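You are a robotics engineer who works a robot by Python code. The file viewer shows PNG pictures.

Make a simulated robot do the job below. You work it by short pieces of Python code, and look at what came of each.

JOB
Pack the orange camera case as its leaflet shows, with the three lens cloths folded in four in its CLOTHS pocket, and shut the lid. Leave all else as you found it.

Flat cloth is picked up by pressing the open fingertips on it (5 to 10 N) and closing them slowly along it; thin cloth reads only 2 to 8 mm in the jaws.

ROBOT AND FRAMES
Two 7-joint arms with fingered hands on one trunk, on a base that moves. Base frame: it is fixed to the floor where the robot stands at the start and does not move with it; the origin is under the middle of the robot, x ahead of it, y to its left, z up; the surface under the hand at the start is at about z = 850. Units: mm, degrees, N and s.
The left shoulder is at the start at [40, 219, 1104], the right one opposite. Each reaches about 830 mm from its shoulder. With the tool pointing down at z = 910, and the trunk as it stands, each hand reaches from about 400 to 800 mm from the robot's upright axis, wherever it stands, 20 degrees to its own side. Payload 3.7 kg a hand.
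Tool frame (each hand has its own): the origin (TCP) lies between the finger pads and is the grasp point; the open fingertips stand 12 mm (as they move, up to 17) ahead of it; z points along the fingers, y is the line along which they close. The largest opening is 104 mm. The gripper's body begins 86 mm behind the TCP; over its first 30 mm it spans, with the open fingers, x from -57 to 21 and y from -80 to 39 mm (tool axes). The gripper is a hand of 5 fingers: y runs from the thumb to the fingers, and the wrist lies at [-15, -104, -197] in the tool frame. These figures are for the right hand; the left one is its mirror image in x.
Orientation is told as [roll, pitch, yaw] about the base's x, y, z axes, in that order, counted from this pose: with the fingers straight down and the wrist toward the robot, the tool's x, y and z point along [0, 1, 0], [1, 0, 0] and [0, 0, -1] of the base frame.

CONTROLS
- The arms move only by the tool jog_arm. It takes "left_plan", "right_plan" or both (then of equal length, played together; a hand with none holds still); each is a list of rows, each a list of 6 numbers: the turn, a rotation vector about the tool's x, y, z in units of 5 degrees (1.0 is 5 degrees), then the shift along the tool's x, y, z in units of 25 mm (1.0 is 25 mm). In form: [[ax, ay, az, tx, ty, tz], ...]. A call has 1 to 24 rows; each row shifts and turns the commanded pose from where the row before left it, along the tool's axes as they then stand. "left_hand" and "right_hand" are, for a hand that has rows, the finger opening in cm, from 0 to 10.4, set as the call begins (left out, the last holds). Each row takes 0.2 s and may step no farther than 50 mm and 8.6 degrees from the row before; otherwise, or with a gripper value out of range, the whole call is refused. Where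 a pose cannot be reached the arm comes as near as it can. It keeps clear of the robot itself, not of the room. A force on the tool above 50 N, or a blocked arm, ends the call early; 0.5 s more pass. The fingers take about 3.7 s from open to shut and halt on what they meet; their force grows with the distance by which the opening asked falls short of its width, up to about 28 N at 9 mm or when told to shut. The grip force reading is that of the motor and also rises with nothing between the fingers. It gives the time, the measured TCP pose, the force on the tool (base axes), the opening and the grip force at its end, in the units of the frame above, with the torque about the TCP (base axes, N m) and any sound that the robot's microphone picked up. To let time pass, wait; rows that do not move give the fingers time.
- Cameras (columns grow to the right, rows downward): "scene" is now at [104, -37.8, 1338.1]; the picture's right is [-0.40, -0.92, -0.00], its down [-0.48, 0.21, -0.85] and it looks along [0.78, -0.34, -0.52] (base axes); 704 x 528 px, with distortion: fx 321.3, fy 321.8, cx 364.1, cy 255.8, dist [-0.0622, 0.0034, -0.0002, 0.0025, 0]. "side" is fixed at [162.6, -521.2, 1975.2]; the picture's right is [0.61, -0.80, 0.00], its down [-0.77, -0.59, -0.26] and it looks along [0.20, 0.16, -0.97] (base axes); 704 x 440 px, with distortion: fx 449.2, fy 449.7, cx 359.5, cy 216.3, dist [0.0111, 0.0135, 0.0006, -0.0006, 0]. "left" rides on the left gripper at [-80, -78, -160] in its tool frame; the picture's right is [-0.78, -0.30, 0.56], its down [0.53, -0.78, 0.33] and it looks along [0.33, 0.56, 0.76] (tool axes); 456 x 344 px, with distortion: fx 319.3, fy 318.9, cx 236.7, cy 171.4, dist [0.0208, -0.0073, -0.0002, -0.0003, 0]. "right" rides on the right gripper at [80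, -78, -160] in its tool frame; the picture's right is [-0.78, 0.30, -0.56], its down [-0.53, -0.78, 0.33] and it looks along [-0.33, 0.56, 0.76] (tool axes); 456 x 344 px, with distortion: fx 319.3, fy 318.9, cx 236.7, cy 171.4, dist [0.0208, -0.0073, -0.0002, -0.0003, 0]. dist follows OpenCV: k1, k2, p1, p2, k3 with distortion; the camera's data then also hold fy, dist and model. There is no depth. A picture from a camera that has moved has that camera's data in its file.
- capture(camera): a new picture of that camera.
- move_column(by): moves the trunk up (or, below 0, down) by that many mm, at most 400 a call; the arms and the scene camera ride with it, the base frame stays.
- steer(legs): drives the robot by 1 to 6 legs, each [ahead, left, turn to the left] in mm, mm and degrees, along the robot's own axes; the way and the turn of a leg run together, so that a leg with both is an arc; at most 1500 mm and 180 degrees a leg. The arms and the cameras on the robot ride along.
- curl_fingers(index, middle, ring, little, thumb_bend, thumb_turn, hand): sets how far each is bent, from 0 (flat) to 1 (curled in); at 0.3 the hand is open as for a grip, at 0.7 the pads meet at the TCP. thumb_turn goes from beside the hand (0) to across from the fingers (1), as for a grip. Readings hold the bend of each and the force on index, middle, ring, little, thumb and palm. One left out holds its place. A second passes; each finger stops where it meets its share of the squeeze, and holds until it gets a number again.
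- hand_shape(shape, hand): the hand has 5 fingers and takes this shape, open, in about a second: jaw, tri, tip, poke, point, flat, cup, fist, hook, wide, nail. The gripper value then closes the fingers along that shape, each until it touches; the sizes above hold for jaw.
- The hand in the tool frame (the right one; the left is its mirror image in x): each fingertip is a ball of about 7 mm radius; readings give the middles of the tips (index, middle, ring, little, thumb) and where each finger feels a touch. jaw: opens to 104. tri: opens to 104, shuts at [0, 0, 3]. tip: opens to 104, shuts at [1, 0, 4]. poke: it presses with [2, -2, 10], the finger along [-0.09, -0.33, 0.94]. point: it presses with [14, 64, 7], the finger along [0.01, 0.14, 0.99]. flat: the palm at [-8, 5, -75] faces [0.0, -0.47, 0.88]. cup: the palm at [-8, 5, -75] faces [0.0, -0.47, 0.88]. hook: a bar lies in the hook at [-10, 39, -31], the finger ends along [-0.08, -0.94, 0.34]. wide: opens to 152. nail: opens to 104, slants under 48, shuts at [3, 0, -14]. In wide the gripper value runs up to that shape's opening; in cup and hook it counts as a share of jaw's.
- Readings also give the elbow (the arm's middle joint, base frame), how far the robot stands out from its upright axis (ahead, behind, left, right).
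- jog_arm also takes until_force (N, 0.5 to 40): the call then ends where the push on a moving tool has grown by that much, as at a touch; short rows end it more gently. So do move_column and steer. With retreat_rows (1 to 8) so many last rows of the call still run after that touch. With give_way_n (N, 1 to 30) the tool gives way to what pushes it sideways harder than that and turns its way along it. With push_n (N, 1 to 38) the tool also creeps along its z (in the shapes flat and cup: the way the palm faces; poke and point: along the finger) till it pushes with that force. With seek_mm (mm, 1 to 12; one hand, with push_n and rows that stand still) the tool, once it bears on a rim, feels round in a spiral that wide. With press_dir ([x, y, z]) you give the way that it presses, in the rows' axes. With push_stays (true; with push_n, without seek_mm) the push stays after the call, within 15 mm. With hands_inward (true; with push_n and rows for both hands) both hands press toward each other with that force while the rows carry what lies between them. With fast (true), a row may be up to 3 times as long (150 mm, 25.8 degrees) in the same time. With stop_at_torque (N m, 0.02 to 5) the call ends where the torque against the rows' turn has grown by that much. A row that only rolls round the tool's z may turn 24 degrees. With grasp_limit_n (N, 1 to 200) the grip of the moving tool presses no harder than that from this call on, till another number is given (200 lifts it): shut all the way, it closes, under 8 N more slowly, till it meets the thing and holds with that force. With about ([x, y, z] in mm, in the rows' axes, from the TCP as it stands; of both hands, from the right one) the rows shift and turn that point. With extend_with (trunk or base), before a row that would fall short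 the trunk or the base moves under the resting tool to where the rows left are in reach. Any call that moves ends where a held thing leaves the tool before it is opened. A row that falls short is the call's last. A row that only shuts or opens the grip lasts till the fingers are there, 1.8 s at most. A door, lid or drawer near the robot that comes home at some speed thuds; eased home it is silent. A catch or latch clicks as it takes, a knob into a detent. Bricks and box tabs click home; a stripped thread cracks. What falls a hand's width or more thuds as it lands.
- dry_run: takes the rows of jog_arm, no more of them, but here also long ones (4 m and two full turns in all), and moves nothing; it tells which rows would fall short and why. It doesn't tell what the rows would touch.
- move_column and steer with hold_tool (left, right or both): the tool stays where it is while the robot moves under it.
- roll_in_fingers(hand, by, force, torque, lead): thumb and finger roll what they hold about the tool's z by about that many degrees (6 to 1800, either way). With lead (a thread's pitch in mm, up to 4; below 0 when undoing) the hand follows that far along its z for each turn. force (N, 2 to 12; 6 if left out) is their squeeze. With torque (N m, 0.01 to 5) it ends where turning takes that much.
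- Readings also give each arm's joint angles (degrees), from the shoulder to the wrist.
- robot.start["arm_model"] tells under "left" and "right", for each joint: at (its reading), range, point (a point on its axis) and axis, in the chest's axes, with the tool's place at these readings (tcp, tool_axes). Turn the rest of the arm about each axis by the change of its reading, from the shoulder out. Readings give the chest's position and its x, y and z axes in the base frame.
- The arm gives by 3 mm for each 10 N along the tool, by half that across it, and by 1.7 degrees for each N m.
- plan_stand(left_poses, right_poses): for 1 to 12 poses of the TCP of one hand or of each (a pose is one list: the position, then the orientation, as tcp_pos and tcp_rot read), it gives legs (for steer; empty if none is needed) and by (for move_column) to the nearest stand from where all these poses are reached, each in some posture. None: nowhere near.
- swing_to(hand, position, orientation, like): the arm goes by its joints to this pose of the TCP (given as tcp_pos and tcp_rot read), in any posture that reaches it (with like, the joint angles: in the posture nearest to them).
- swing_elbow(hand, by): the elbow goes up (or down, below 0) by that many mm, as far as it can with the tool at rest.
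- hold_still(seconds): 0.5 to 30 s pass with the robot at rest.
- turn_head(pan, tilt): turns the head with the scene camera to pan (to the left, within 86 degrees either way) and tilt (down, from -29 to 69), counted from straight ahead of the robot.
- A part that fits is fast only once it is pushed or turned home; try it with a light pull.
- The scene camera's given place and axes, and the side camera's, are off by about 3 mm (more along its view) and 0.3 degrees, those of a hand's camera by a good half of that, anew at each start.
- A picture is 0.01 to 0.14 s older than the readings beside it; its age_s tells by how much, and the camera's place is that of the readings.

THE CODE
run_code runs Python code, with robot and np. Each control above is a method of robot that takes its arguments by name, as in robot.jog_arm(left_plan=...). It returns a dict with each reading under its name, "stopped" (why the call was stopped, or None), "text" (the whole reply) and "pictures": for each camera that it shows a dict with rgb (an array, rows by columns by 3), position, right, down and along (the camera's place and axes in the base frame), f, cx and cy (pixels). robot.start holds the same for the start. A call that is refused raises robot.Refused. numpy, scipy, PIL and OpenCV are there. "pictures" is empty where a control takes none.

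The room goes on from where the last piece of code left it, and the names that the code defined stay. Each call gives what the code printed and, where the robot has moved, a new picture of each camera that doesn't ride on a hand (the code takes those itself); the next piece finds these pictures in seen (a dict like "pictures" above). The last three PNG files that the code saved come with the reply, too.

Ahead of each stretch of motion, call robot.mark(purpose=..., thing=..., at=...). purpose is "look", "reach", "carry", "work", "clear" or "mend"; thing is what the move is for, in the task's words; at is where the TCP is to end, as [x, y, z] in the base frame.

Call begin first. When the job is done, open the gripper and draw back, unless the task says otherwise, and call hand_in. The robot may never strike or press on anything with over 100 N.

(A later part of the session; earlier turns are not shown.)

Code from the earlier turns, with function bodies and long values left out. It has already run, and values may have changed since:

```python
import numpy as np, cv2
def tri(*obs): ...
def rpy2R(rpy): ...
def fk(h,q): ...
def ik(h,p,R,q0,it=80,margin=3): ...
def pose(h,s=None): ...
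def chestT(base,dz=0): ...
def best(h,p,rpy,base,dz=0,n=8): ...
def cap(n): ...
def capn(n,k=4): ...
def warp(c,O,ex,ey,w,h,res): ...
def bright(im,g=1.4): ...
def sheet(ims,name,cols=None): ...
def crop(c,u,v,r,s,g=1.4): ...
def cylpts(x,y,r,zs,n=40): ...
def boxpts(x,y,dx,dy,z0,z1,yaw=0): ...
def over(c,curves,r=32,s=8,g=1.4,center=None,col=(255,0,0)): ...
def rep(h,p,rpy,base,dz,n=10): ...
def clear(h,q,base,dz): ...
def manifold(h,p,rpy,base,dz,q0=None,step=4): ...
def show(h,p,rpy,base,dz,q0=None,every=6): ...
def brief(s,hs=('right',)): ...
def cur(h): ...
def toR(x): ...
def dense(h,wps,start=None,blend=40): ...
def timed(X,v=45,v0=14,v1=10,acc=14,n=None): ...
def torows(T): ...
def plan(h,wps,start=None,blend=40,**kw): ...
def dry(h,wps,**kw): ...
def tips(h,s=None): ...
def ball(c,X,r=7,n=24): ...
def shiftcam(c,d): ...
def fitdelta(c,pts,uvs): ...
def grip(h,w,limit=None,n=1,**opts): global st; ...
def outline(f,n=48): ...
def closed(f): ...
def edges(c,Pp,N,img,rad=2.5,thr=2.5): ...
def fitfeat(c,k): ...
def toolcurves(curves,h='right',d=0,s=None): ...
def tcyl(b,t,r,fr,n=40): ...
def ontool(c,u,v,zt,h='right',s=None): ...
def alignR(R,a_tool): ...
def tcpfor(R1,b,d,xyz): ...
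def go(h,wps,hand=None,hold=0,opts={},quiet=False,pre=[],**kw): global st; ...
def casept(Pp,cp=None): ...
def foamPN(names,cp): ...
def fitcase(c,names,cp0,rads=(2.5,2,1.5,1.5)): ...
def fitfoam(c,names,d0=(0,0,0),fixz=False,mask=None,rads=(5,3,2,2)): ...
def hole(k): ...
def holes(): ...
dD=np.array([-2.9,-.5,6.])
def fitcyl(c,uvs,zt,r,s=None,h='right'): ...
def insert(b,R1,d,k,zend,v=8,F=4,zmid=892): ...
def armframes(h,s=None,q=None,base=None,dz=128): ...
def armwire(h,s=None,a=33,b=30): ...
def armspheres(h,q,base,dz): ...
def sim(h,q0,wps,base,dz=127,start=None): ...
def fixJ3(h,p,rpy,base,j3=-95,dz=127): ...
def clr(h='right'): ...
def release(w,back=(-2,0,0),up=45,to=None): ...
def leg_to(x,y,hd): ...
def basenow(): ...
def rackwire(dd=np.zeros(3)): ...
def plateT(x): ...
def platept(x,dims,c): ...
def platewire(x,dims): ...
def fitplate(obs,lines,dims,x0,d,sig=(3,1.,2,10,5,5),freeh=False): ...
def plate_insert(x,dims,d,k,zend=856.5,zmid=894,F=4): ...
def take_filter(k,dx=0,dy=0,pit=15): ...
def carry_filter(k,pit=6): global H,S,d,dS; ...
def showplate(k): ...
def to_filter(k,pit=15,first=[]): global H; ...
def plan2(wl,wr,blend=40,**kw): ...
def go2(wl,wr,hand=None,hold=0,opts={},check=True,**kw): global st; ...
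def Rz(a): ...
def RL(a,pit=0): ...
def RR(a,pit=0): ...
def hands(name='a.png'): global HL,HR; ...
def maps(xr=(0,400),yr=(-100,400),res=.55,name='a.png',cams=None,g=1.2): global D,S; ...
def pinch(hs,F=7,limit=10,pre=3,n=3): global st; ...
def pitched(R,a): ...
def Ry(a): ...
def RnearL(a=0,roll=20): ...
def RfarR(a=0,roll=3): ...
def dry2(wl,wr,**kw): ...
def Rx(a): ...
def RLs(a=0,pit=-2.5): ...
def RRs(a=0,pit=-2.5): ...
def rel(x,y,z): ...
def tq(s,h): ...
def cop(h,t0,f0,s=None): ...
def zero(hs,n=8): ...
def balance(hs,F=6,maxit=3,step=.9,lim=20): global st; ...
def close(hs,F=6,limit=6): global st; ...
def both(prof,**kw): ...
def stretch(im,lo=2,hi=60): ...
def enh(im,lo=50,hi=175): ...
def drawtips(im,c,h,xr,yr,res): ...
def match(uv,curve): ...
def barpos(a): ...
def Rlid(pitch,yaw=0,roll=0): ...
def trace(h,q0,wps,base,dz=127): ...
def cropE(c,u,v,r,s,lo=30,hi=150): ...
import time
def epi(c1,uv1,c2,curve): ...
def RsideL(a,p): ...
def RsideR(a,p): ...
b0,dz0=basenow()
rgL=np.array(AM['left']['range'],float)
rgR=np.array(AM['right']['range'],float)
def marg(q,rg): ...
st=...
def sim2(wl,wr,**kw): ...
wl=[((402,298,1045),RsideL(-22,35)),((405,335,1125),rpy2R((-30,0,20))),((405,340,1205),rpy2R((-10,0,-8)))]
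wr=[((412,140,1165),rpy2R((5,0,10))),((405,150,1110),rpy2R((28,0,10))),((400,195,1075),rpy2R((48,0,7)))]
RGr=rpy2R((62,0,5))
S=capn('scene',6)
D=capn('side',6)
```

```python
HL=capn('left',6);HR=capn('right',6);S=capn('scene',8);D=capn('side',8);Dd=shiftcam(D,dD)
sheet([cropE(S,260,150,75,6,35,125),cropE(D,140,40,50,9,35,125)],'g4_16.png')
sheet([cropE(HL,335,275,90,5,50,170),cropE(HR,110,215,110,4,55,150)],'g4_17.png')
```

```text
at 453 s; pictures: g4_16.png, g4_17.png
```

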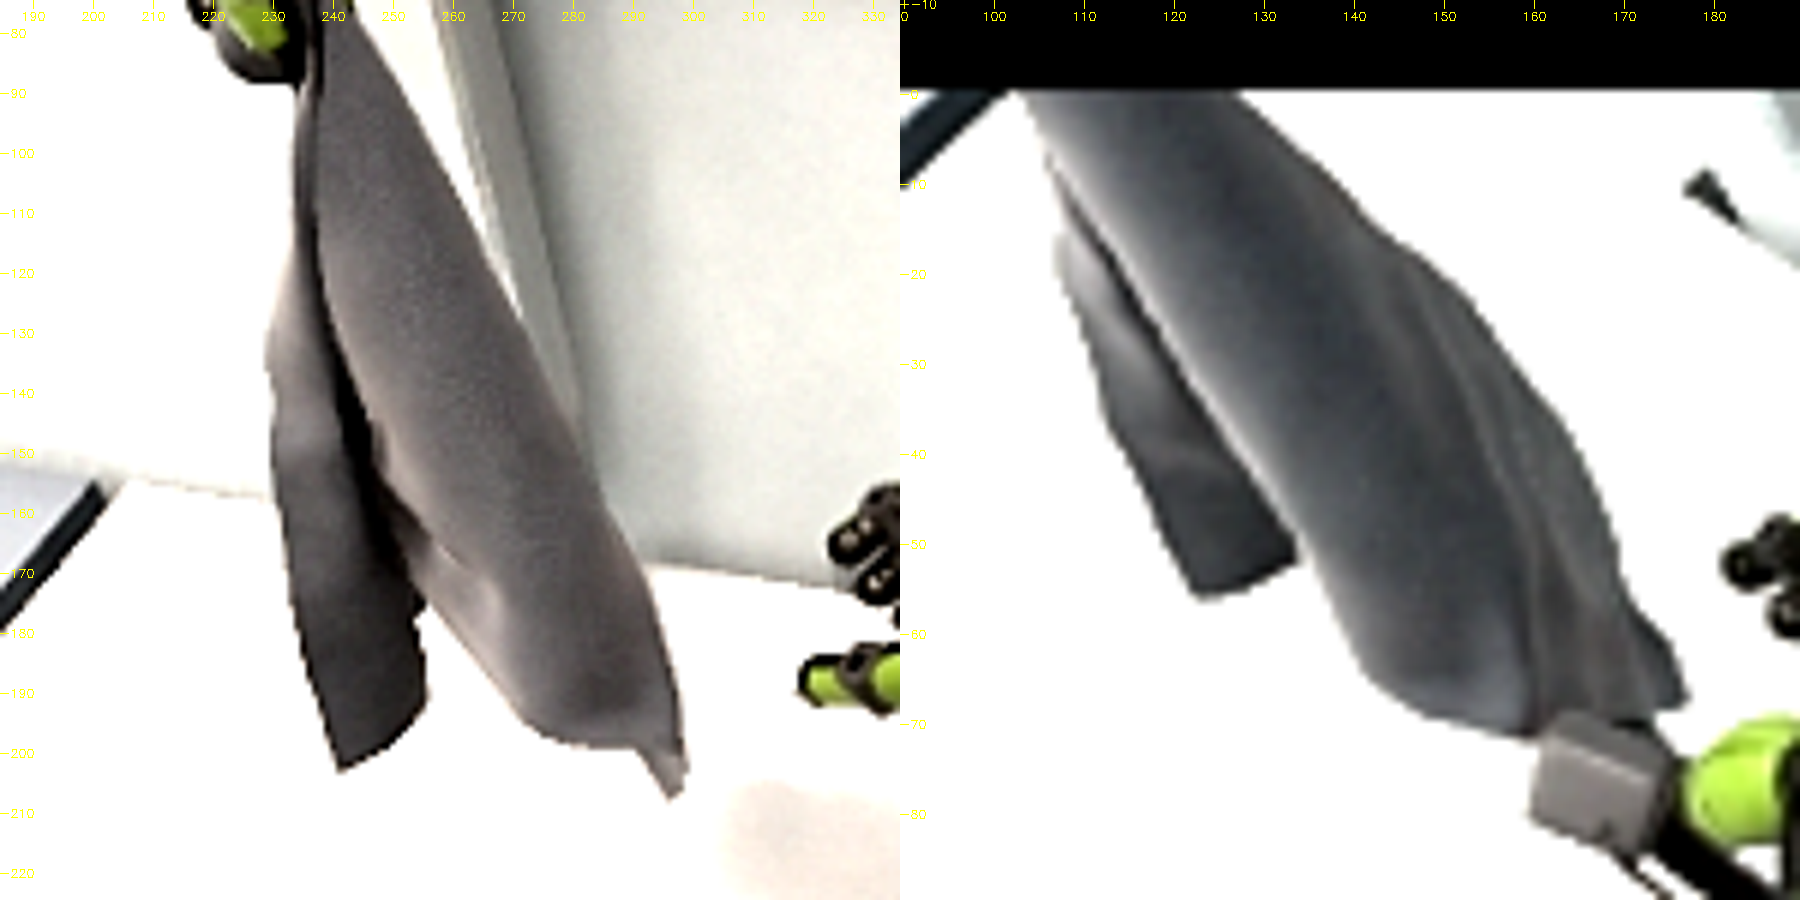

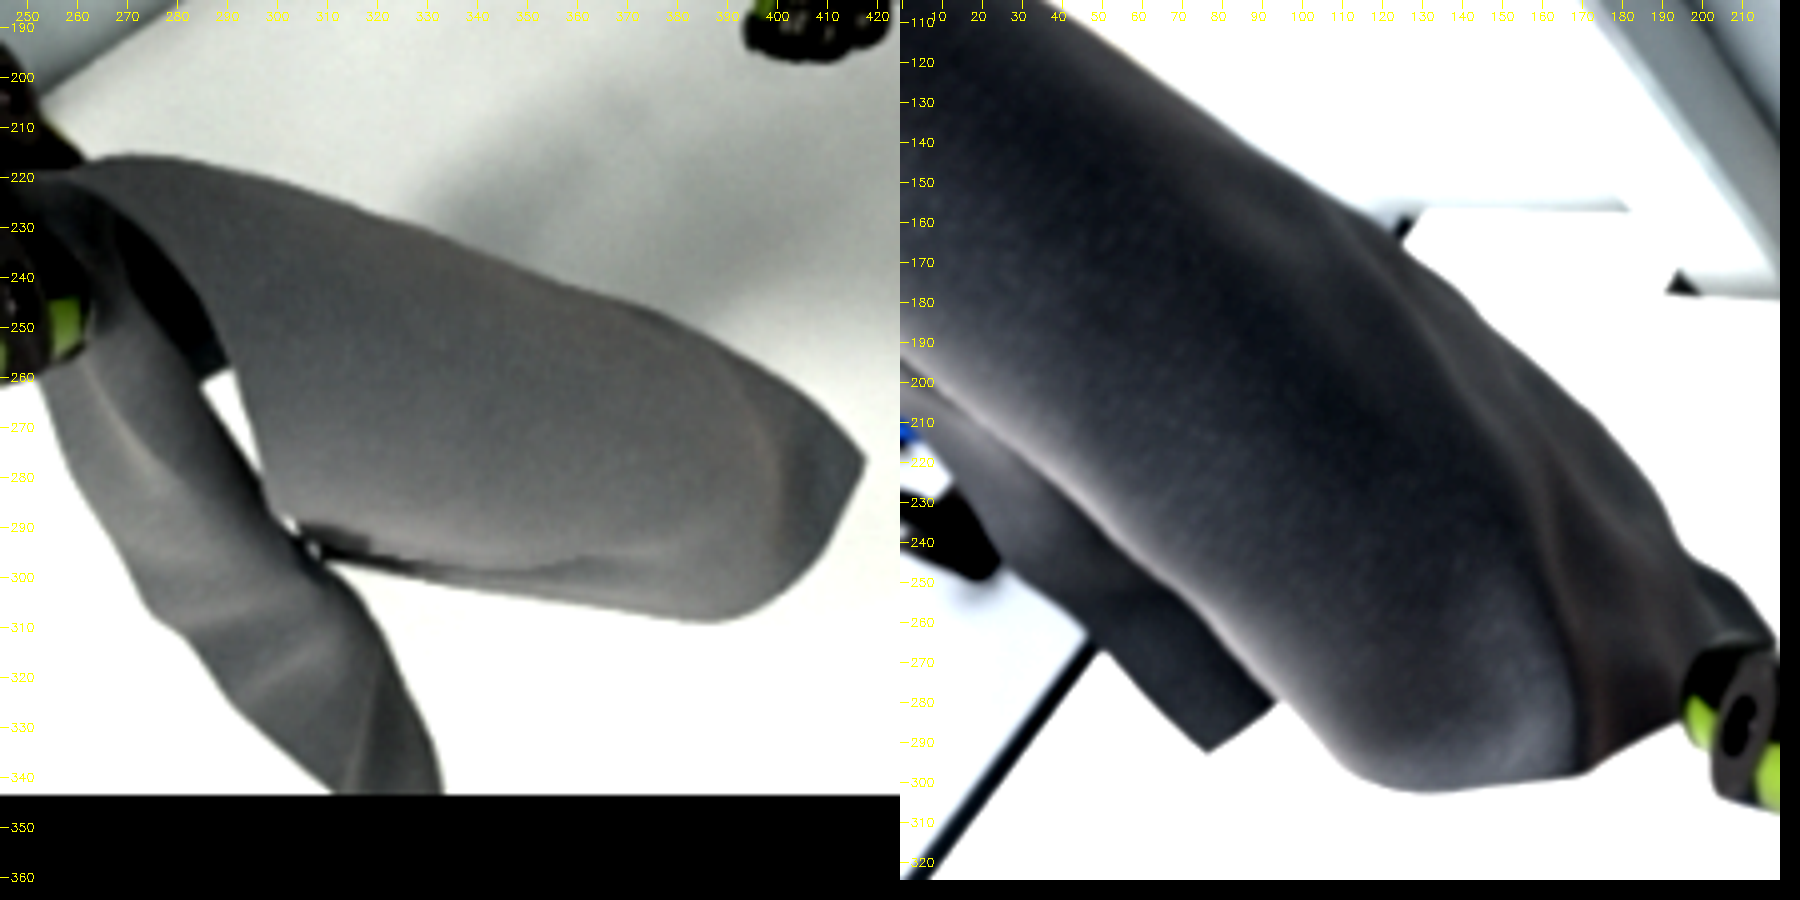

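```python
pL,RL_=pose('left')
for nm,o in {'A':[(S,241,203),(Dd,122.5,56.3),(HR,76.3,293)],'A knee':[(S,255.5,191),(Dd,134,51)],'Aedge':[(S,228.5,134),(Dd,106.5,16),(HL,274,306)],
 'C':[(S,296,207.7),(Dd,177,68)],'knee2':[(S,290.5,199),(Dd,160,71.5),(HR,170,298),(HL,417.5,277)],'knee1':[(S,274,196),(Dd,142,65),(HR,117,299),(HL,390,309)],
 'T?':[(S,251,172),(HL,305,293)]}.items():
    X,e=tri(*o);print(nm,X.round(1),e,'dist',np.linalg.norm(X-pL).round())
```

```text
A [341.  366.  981.3] [1.8, 1.2, 2.9] dist 234.0
A knee [366.6 341.9 997.4] [0.3, 0.3] dist 211.0
Aedge [ 377.   365.  1109.5] [5.2, 9.2, 4.7] dist 103.0
C [417.1 290.6 911.7] [0.7, 0.7] dist 298.0
knee2 [360.1 254.3 995.5] [10.9, 4.3, 6.7, 4.4] dist 231.0
knee1 [ 347.5  290.6 1005.5] [5.6, 1.1, 6.2, 2.9] dist 214.0
T? [ 393.7  356.1 1021.2] [1.8, 1.8] dist 185.0
at 453 s; pictures: none, as the robot has not moved
```

```python
for roll,yaw in ((50,-10),(65,-12),(85,-15)):
    w=[((400,335,1205),rpy2R((20,0,-10))),((390,330,1205),rpy2R((roll,0,yaw)))]
    print(roll,*trace('left',st['left_joint angles'],w,b0,dz0)[-1]);dry('left',w)
sim2(w,[((400,180,1020),RGr)])
```

```text
50 [  91.   30.  -70.  100.   33. -102.   10.] [625. 308.] 0.2 [  97.  428. 1240.] [ 262.  209. 1343.]
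10 rows: every row is in reach
left fingertips at the last pose, as now bent (base frame): [[393.0, 328.0, 1198.0], [392.0, 341.0, 1212.0], [393.0, 347.0, 1227.0], [395.0, 347.0, 1246.0], [382.0, 335.0, 1204.0]]
65 [  91.   29.  -78.  104.   22. -103.    8.] [615. 294.] 0.2 [  99.  426. 1241.] [ 252.  183. 1302.]
12 rows: every row is in reach
left fingertips at the last pose, as now bent (base frame): [[393.0, 330.0, 1198.0], [392.0, 339.0, 1214.0], [392.0, 341.0, 1231.0], [393.0, 336.0, 1249.0], [382.0, 335.0, 1205.0]]
85 [  91.   29.  -91.  109.    5. -103.    4.] [605. 277.] 0.2 [  99.  427. 1238.] [ 238.  168. 1237.]
15 rows: every row is in reach
left fingertips at the last pose, as now bent (base frame): [[394.0, 332.0, 1199.0], [392.0, 335.0, 1217.0], [390.0, 332.0, 1233.0], [389.0, 321.0, 1249.0], [383.0, 336.0, 1206.0]]
[(239, 227, 112), (237, 228, 112), (224, 228, 111), (204, 228, 110), (184, 229, 109), (164, 230, 108), (144, 231, 107), (125, 232, 106), (108, 233, 106), (92, 234, 105), (81, 235, 104), (74, 236, 104), (73, 236, 103), (78, 237, 102), (84, 238, 102), (86, 238, 101)] [  91.   30.  -91.  109.    5. -103.    4.] [ 57.  31. -72. 100.  24. -34. 115.]
at 453 s; pictures: scene, side
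```

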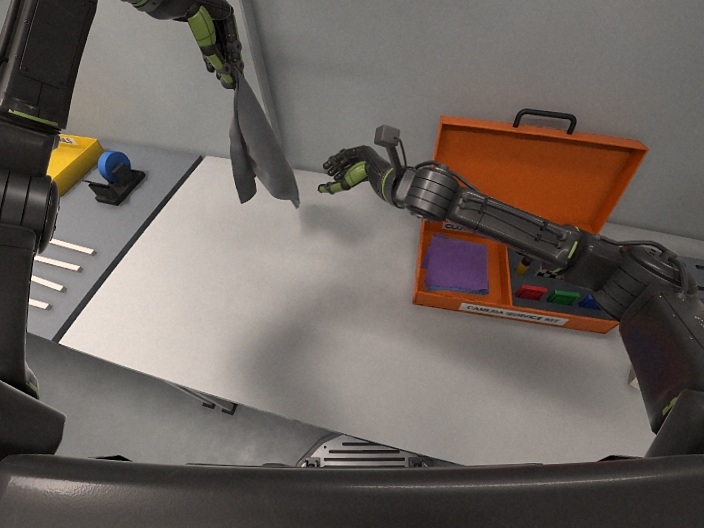

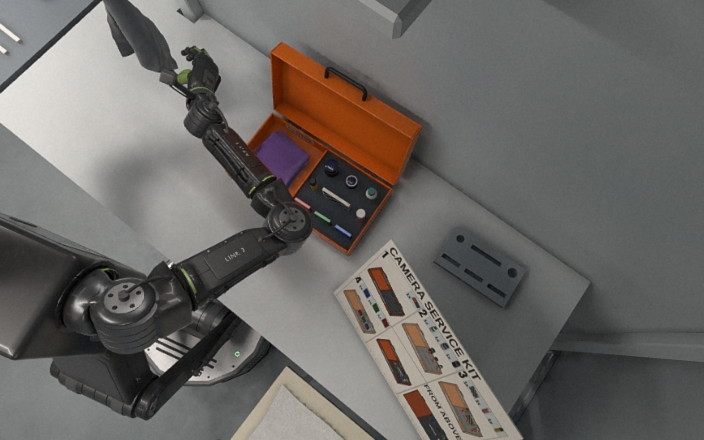

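```python
robot.mark(purpose='mend',thing='grey lens cloth (unwind it)',at=[392,330,1212])
go('left',[((400,335,1208),rpy2R((20,0,-9))),((392,330,1212),rpy2R((75,0,-10)))],v=36,v1=8)
print(st['left_fingertips'])
time.sleep(3)
HL=capn('left',4);HR=capn('right',4);S=capn('scene',6);D=capn('side',6);Dd=shiftcam(D,dD)
hands('g4_18.png')
sheet([cropE(S,255,150,90,5,20,150),cropE(D,140,45,60,7,20,150)],'g4_19.png')
```

```text
t 456.2 stopped: None base [-136.4, -5.0, 13.8] chest [-129.8, -1.9, 1231.2]
  left [391.9, 329.0, 1212.4] [75.1, -0.1, -9.9] F [0.2, -0.1, 0.3] open 0.0 grip 5.3 
    q [93.1, 27.3, -84.9, 104.1, 14.8, -106.1, 6.7] el [104.0, 413.0, 1248.9] ff [0.0, 0.1, 0.0, 0.1, 0.0, 0.0]
   ["left joints allow a turn about the tool's z of: [130.0, -140.0]"]
   err [-0.1 -1.   0.4] 15 rows
[[-6.1, 3.8, 5.0], [11.8, 0.0, 3.8], [27.3, -0.1, 0.6], [43.3, 2.5, -11.8], [0.1, -8.1, 3.9]]
at 460 s; pictures: scene, side, g4_18.png, g4_19.png
```

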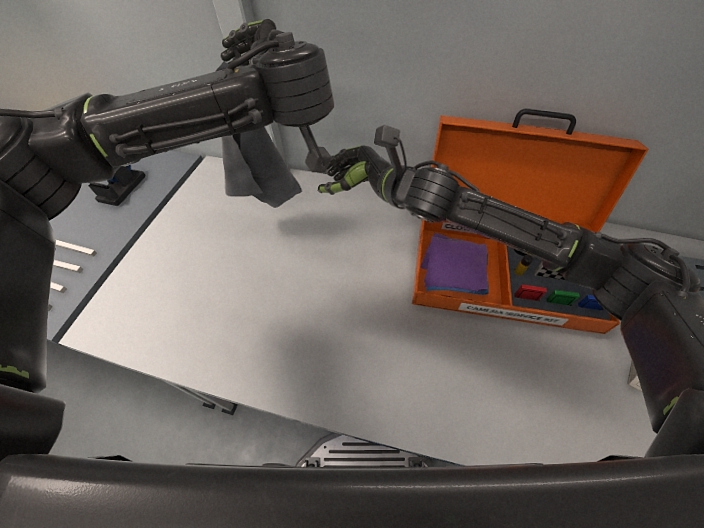

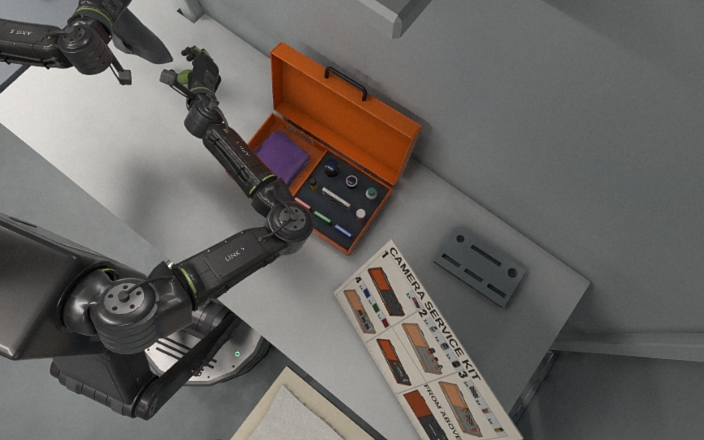

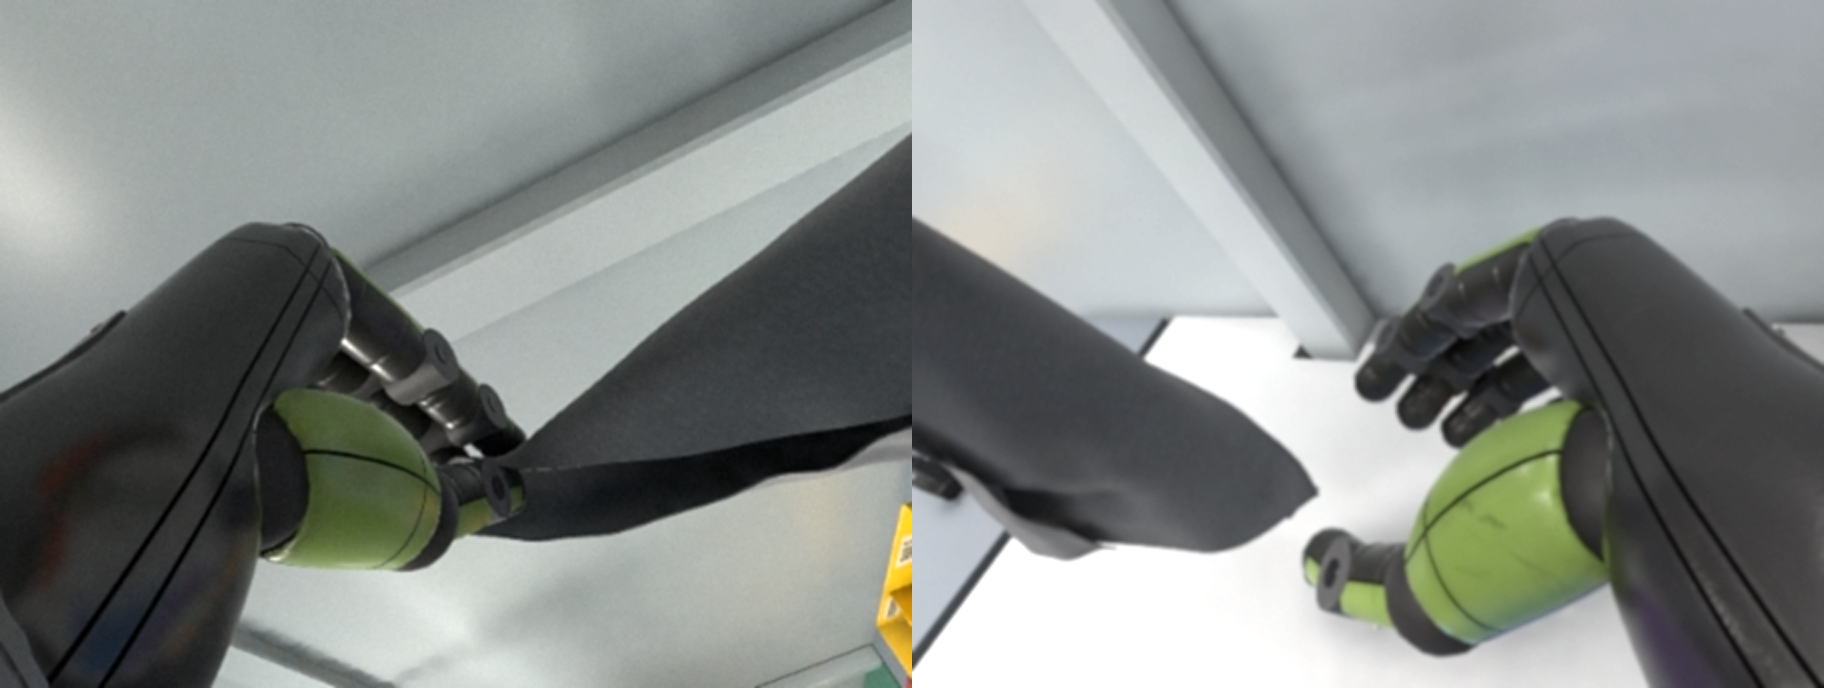

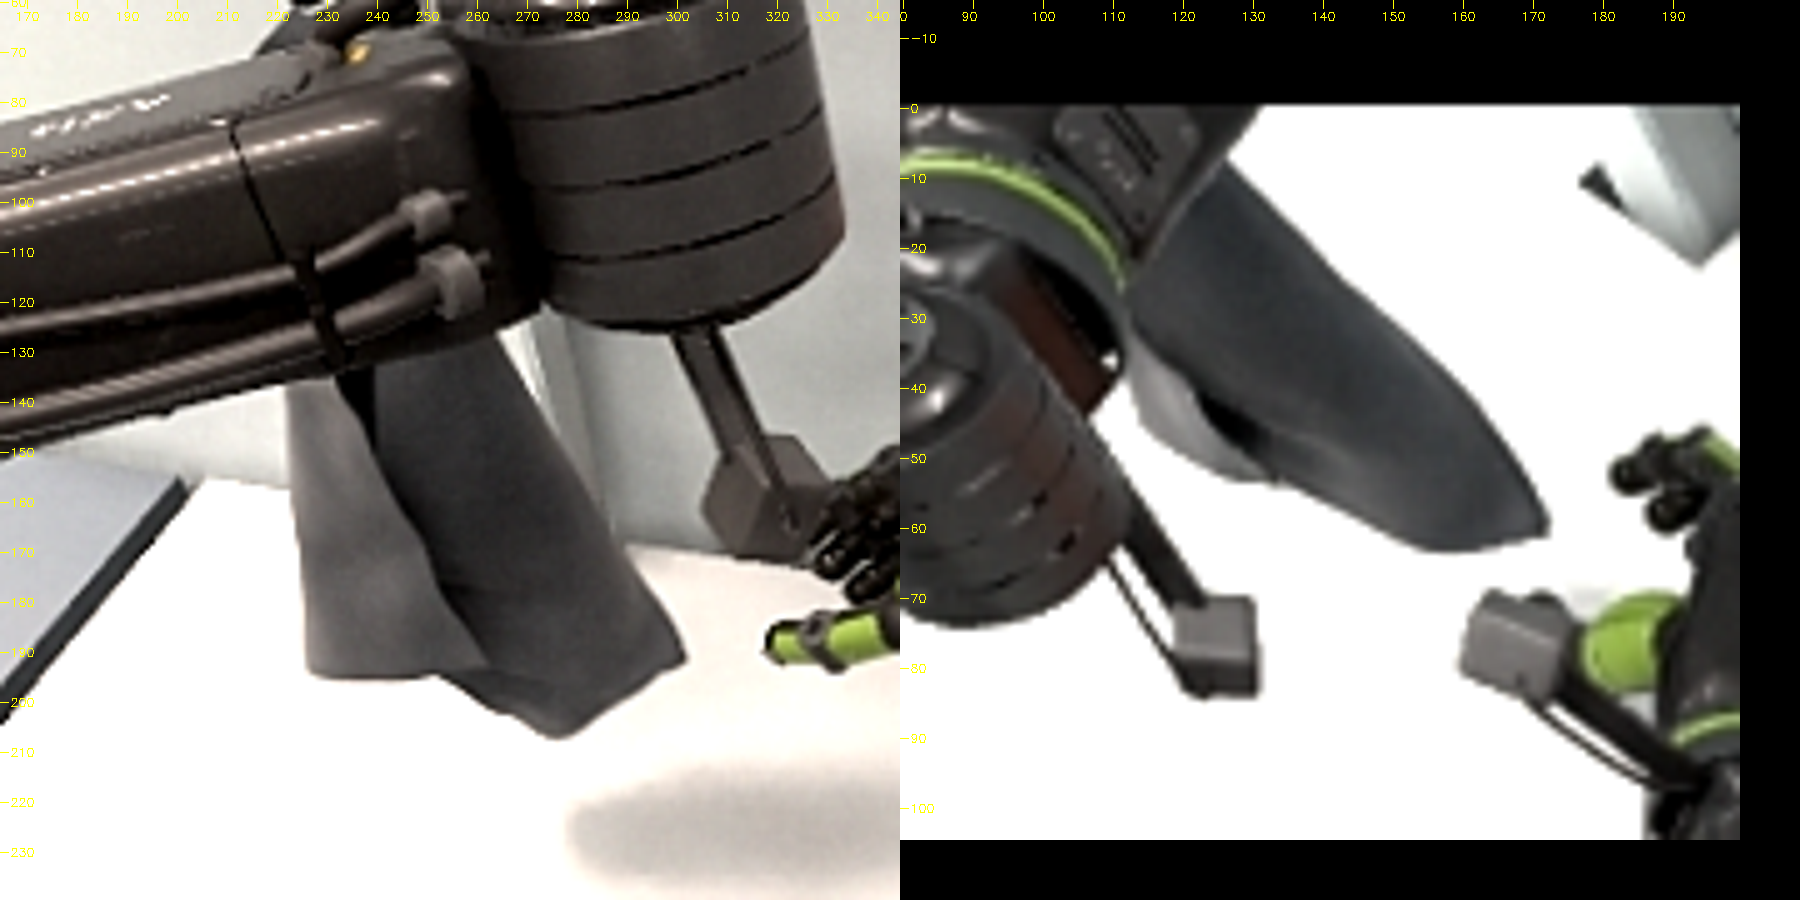

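```python
pL,RL_=pose('left')
for nm,o in {'A':[(S,262,193),(Dd,133,53.5),(HR,102,274)],'knee':[(S,226,193.5),(Dd,113,47),(HR,58,274)]}.items():
    X,e=tri(*o);print(nm,X.round(1),e,'rel',(X-pL).round())
res=[]
for x in (400,440):
  for y in (220,280,330):
    for yaw in (30,50,65):
      for roll in (0,20):
        pos=np.array([x,y,1190.]);R2=rpy2R((roll,0,yaw))
        o=trace('left',st['left_joint angles'],[(pos,R2)],b0,dz0)[-1]
        az=137+8+yaw+(roll+10)*1.1;a=az-180
        c=pos+np.array([62*np.cos(np.radians(167+yaw+roll*.3)),62*np.sin(np.radians(167+yaw+roll*.3)),-207])
        o2=trace('right',st['right_joint angles'],[(c-70*RsideR(a,20)[:,2],RsideR(a,20)),(c,RsideR(a,20))],b0,dz0)[-1]
        res.append((min(marg(o[0],rgL),marg(o2[0],rgR))-o[2]-o2[2],pos,yaw,roll,round(a),o[0],o2[0],o2[3]))
res.sort(key=lambda r:-r[0])
for r in res[:14]: print(*r)
```

```text
A [ 359.3  325.6 1001.9] [2.6, 6.9, 5.4] rel [ -33.   -3. -210.]
knee [347.4 397.3 990.4] [5.3, 3.0, 4.2] rel [ -45.   68. -222.]
6.4 [ 440.  280. 1190.] 65 20 63 [ 104.  -14.  -84.   11.   47. -108.   57.] [ 39.   8. -64.  92. -26. -62. 144.] [ 166. -178.  990.]
5.4 [ 440.  330. 1190.] 65 20 63 [ 103.   -6.  -77.   19.   40. -109.   56.] [ 42.  -1. -65.  82. -28. -61. 146.] [ 166. -130. 1000.]
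2.8 [ 440.  280. 1190.] 30 20 28 [  90.    7.  -57.   62.   27. -112.   39.] [ 41. -20. -68.  63. -44. -96. 162.] [ 122.  -31. 1018.]
1.8 [ 440.  220. 1190.] 30 20 28 [  93.    0.  -61.   58.   31. -113.   45.] [ 37.  -9. -67.  81. -44. -99. 157.] [133. -89. 989.]
1.8 [ 440.  330. 1190.] 50 20 48 [  96.    5.  -64.   45.   30. -113.   49.] [ 42. -11. -68.  73. -37. -78. 155.] [ 146.  -73. 1008.]
1.5 [ 440.  220. 1190.] 50 20 48 [ 102.   -7.  -78.   37.   45. -113.   60.] [ 35.   7. -66.  98. -34. -80. 149.] [ 151. -179.  978.]
1.5 [ 440.  280. 1190.] 50 20 48 [  99.    1.  -72.   43.   38. -113.   56.] [ 39.  -3. -67.  85. -36. -80. 152.] [ 151. -121.  990.]
0.9 [ 440.  280. 1190.] 50 0 26 [  88.   11.  -53.   67.   31. -114.   66.] [ 42. -19. -67.  64. -44. -97. 162.] [ 126.  -36. 1017.]
0.8 [ 400.  220. 1190.] 30 20 28 [ 100.    9.  -76.   73.   51. -114.   59.] [  33.  -10.  -70.   86.  -48. -104.  156.] [114. -89. 977.]
0.8 [ 400.  220. 1190.] 50 0 26 [  98.   14.  -72.   78.   54. -114.   87.] [  33.   -9.  -68.   86.  -49. -104.  155.] [112. -93. 974.]
0.8 [ 400.  280. 1190.] 30 20 28 [  96.   16.  -70.   76.   45. -114.   51.] [  38.  -21.  -70.   69.  -46. -101.  161.] [ 106.  -33. 1005.]
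0.8 [ 400.  280. 1190.] 50 0 26 [  94.   21.  -66.   80.   49. -114.   79.] [  38.  -20.  -70.   69.  -46. -102.  161.] [ 110.  -38. 1004.]
0.8 [ 400.  280. 1190.] 65 0 41 [ 103.   18.  -81.   73.   60. -114.   95.] [ 36.  -7. -70.  86. -41. -90. 153.] [ 133. -103.  983.]
0.8 [ 440.  280. 1190.] 65 0 41 [  97.   10.  -69.   59.   44. -114.   84.] [ 40.  -6. -67.  81. -38. -85. 154.] [ 148. -102.  995.]
at 460 s; pictures: none, as the robot has not moved
```

```python
robot.mark(purpose='mend',thing='grey lens cloth (second corner)',at=[340,200,1015])
wl=[((420,300,1200),rpy2R((50,0,-6)))]
wr=[((345,185,1025),RsideR(72,22))]
sim2(wl,wr,v=16)
r=go2(wl,wr,hand=(None,3.4),v=16,v0=8,v1=6)
time.sleep(3)
HL=capn('left',4);HR=capn('right',4);S=capn('scene',6);D=capn('side',6);Dd=shiftcam(D,dD)
hands('g4_20.png')
sheet([cropE(S,275,165,65,7,20,150),cropE(D,150,45,50,9,20,150)],'g4_21.png')
```

```text
[(49, 226, 112), (39, 224, 118), (31, 223, 124), (26, 221, 131), (25, 221, 137), (28, 220, 145), (35, 220, 152), (44, 220, 157), (55, 221, 161), (68, 221, 166), (80, 222, 171)] [  91.   21.  -71.   89.   29. -103.   12.] [ 39.  20. -65. 115. -14. -67. 136.]
t 463.4 stopped: None base [-136.4, -5.0, 13.8] chest [-130.1, -1.9, 1230.8]
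  left [419.0, 301.1, 1199.6] [50.2, 0.2, -6.5] F [0.1, -0.3, 0.3] open 0.0 grip 4.8 
    q [90.6, 21.1, -70.5, 90.1, 28.8, -103.6, 11.4] el [122.9, 386.0, 1241.0] ff [0.0, 0.1, 0.0, 0.0, 0.0, 0.0]
  right [345.2, 184.8, 1025.5] [67.9, 0.0, -17.8] F [-0.4, -0.5, 0.2] open 35.6 grip 0.1 
    q [39.8, 19.6, -65.4, 115.0, -13.9, -67.8, 135.8] el [175.0, -244.0, 1002.0] ff [0.0, 0.1, 0.0, 0.1, 0.1, 0.0]
   ["left joints allow a turn about the tool's z of: [90.0, -40.0]", "right joints allow a turn about the tool's z of: [110.0, -240.0]"]
   err [array([-1. ,  1.1, -0.4]), array([ 0.2, -0.2,  0.5])] 10 rows
at 465 s; pictures: scene, side, g4_20.png, g4_21.png
```

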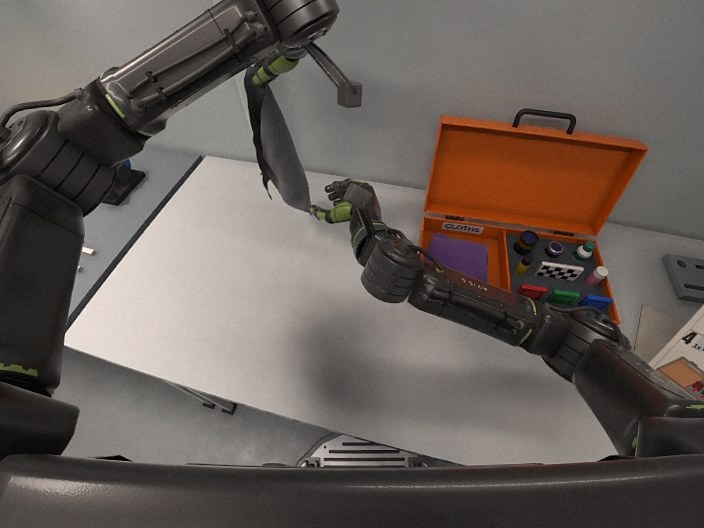

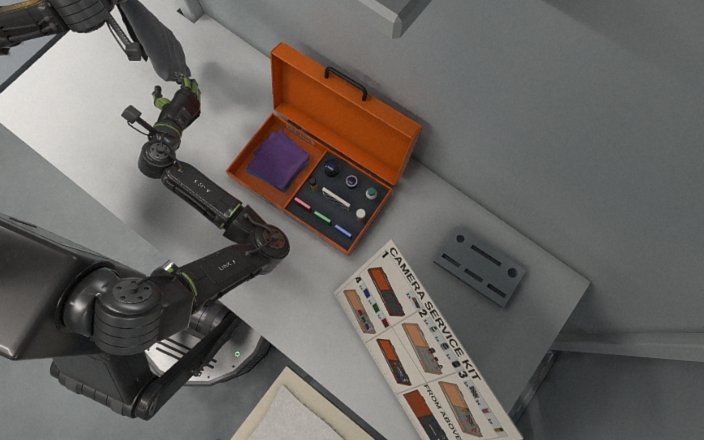

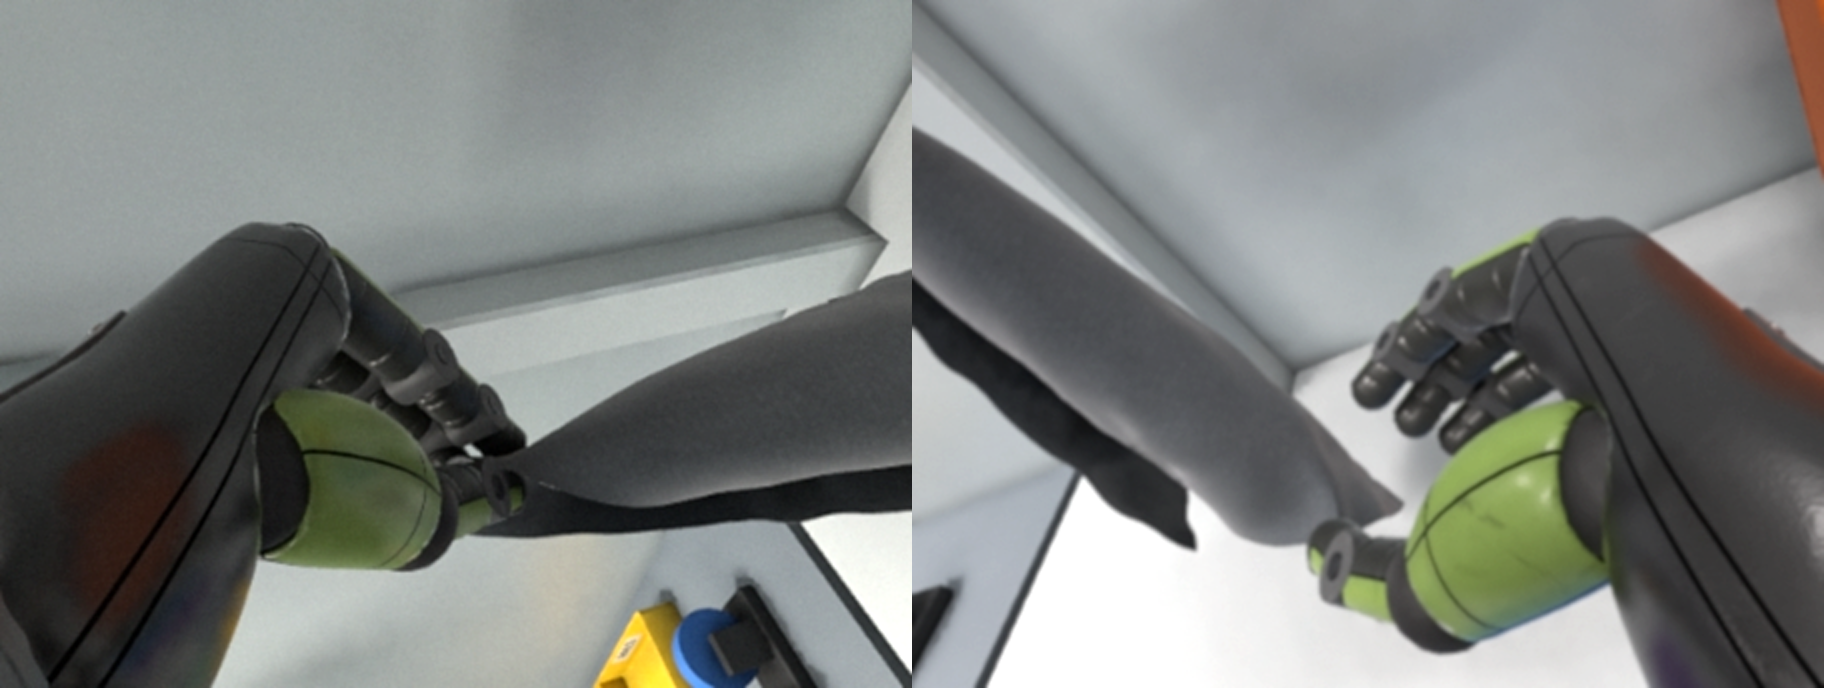

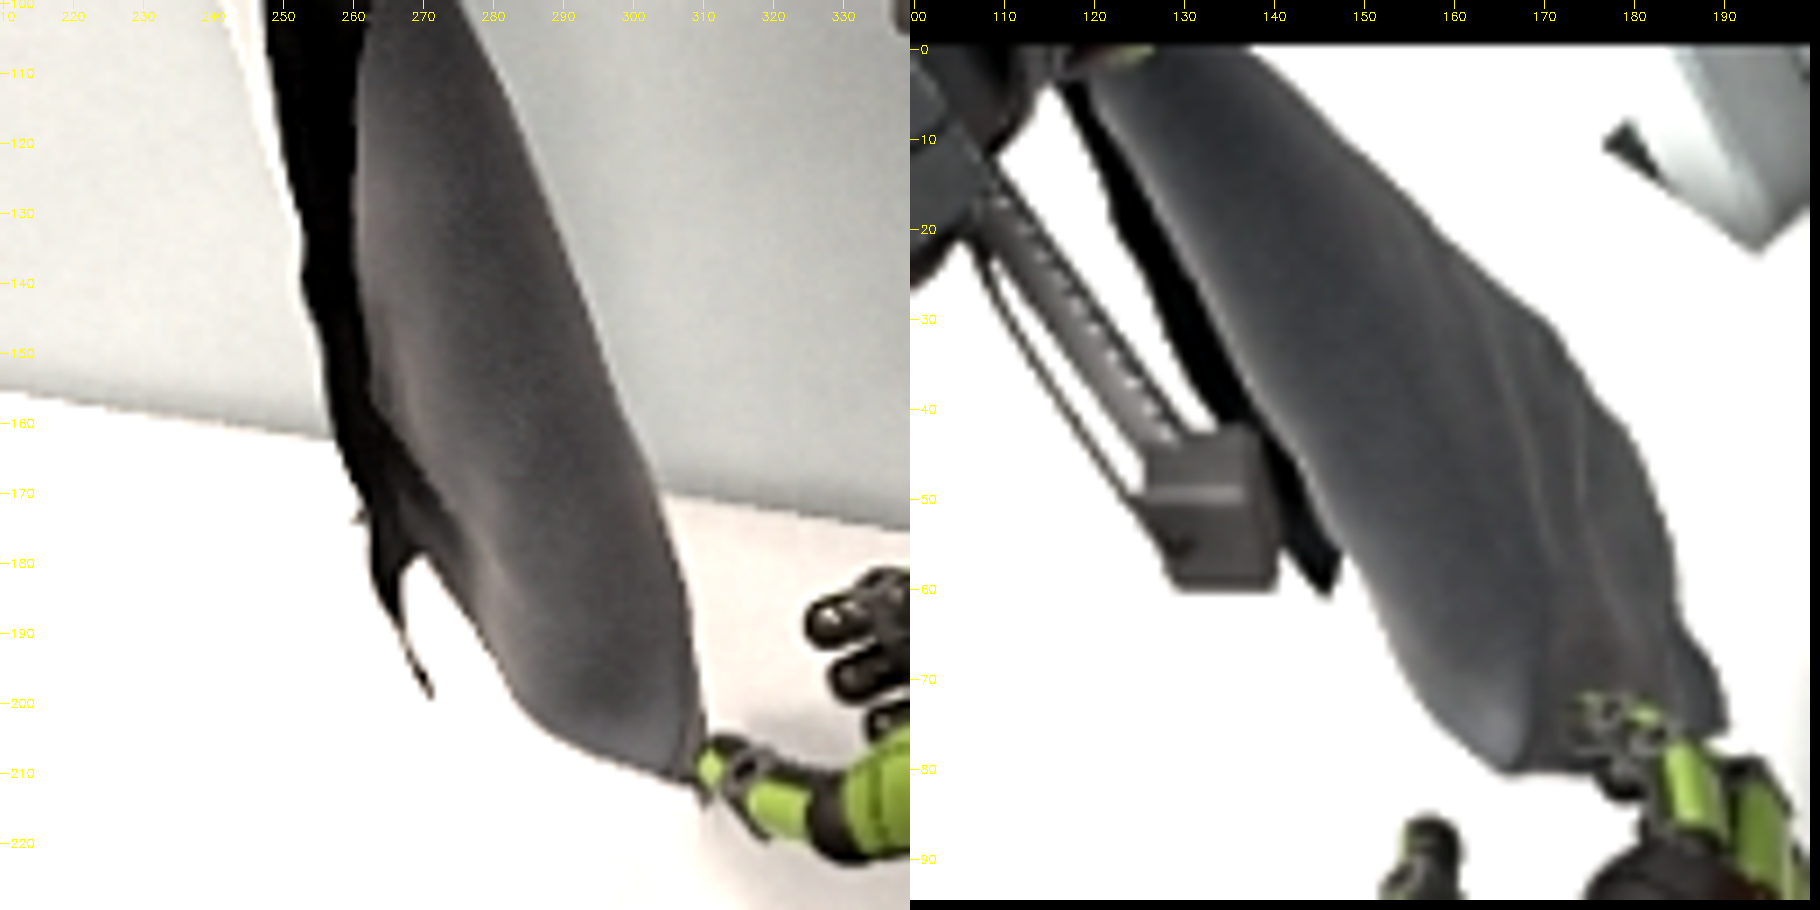

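```python
pL,RL_=pose('left')
G={}
for nm,o in {'A':[(S,271,199.3),(Dd,146,61),(HR,142,274)],'Aknee':[(S,265.5,182),(Dd,147.5,54),(HR,137,244)],'knee1':[(S,286,203),(Dd,158,76),(HR,165,269)],'knee2':[(S,307,211),(Dd,168,80.5),(HR,214,262)],'C':[(S,310.5,214.5),(Dd,190.5,76),(HR,245,255)]}.items():
    X,e=tri(*o);G[nm]=X;print(nm,X.round(1),e,'rel',(X-pL).round())
edgeS=[(271,199.3),(266,189),(262.5,180),(262,173),(258,163),(255.5,150),(252.5,140),(252,130)]
for uv in [(125,265),(105,255),(85,238),(60,218),(30,195)]: print('edge',epi(HR,uv,S,edgeS))
for a in (40,50,60):
    c=G['A']+np.array([10,9,18])
    print(a,*trace('right',st['right_joint angles'],[(c-60*RsideR(a,15)[:,2],RsideR(a,15)),(c,RsideR(a,15))],b0,dz0)[-1])
```

```text
A [370.2 314.5 975.2] [1.9, 2.6, 3.7] rel [ -49.   13. -224.]
Aknee [388.7 318.7 993.7] [14.2, 8.0, 10.5] rel [ -30.   18. -206.]
knee1 [357.1 268.2 985.1] [7.3, 10.0, 3.2] rel [ -62.  -33. -215.]
knee2 [362.6 235.1 972. ] [0.9, 1.9, 2.1] rel [ -56.  -66. -228.]
C [426.7 262.1 883.2] [3.1, 2.6, 5.7] rel [   8.  -39. -316.]
edge (array([376. , 321.4, 986.5]), 0.2)
edge (array([ 374.4,  322.2, 1008.6]), 0.3)
edge (array([ 379.2,  323.9, 1031.1]), 0.1)
edge (array([ 386.2,  329.6, 1054.8]), 0.0)
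edge (array([ 387.8,  327.6, 1083.9]), 0.0)
40 [ 50. -22. -79.  56. -33. -86. 171.] [345. 269.] 1.6 [ 143.  -16. 1050.] [ 164.  276. 1030.]
50 [ 41. -17. -68.  66. -43. -73. 160.] [298. 251.] 0.3 [ 131.  -48. 1012.] [ 175.  242. 1030.]
60 [ 41. -10. -68.  74. -38. -64. 155.] [257. 234.] 0.3 [ 147.  -81. 1004.] [ 193.  207. 1030.]
at 465 s; pictures: none, as the robot has not moved
```

```python
pl,Rl=cur('left')
wl=[((428,236,1203),Rz(8)@Rl)]
wr=[((318,178,1005),RsideR(56,14)),((314,178,1000),RsideR(46,12))]
sim2(wl,wr,v=13,blend=15)
c=np.array([388,251,997.]);print(*trace('right',st['right_joint angles'],wr+[(c,RsideR(46,12))],b0,dz0)[-1])
r=go2(wl,wr,hand=(None,2.2),v=13,v0=6,v1=4,acc=5,blend=15)
time.sleep(3)
HL=capn('left',4);HR=capn('right',4);S=capn('scene',6);D=capn('side',6);Dd=shiftcam(D,dD)
sheet([cropE(HR,170,230,110,4,20,170)],'g4_22.png')
sheet([cropE(S,305,185,50,9,20,150),cropE(D,165,65,50,9,20,150)],'g4_23.png')
```

```text
[(78, 222, 171), (86, 223, 174), (94, 225, 177), (104, 227, 180), (113, 228, 184), (123, 230, 187), (134, 233, 190), (144, 235, 194), (155, 237, 197), (164, 238, 200), (161, 239, 203), (157, 239, 205), (153, 239, 208), (149, 240, 210)] [  93.    6.  -73.   77.   26. -111.   18.] [ 26.   4. -71. 106. -51. -87. 153.]
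[ 36.  -6. -66.  82. -47. -77. 158.] [220. 200.] 0.3 [ 131. -104.  982.] [ 177.  182. 1023.]
t 468.5 stopped: None base [-136.4, -5.0, 13.8] chest [-130.4, -2.1, 1231.6]
  left [428.5, 235.8, 1203.0] [50.1, -0.1, 1.9] F [-0.1, -0.1, -0.2] open 0.0 grip 4.9 
    q [93.3, 6.6, -73.5, 76.9, 26.4, -110.5, 18.4] el [155.1, 312.0, 1255.8] ff [0.0, 0.0, 0.1, 0.0, 0.1, 0.1]
  right [313.0, 178.3, 999.4] [77.9, 0.1, -44.2] F [-0.6, -0.1, 0.3] open 22.4 grip 0.0 
    q [26.4, 3.9, -71.0, 105.4, -51.3, -87.6, 153.3] el [101.0, -173.1, 950.1] ff [0.0, 0.0, 0.0, 0.1, 0.0, 0.1]
   ["left joints allow a turn about the tool's z of: [80.0, -80.0]", "right joints allow a turn about the tool's z of: [40.0, -270.0]"]
   err [array([ 0.5, -0.2,  0. ]), array([-1. ,  0.3, -0.6])] 14 rows
at 469 s; pictures: scene, side, g4_22.png, g4_23.png
```

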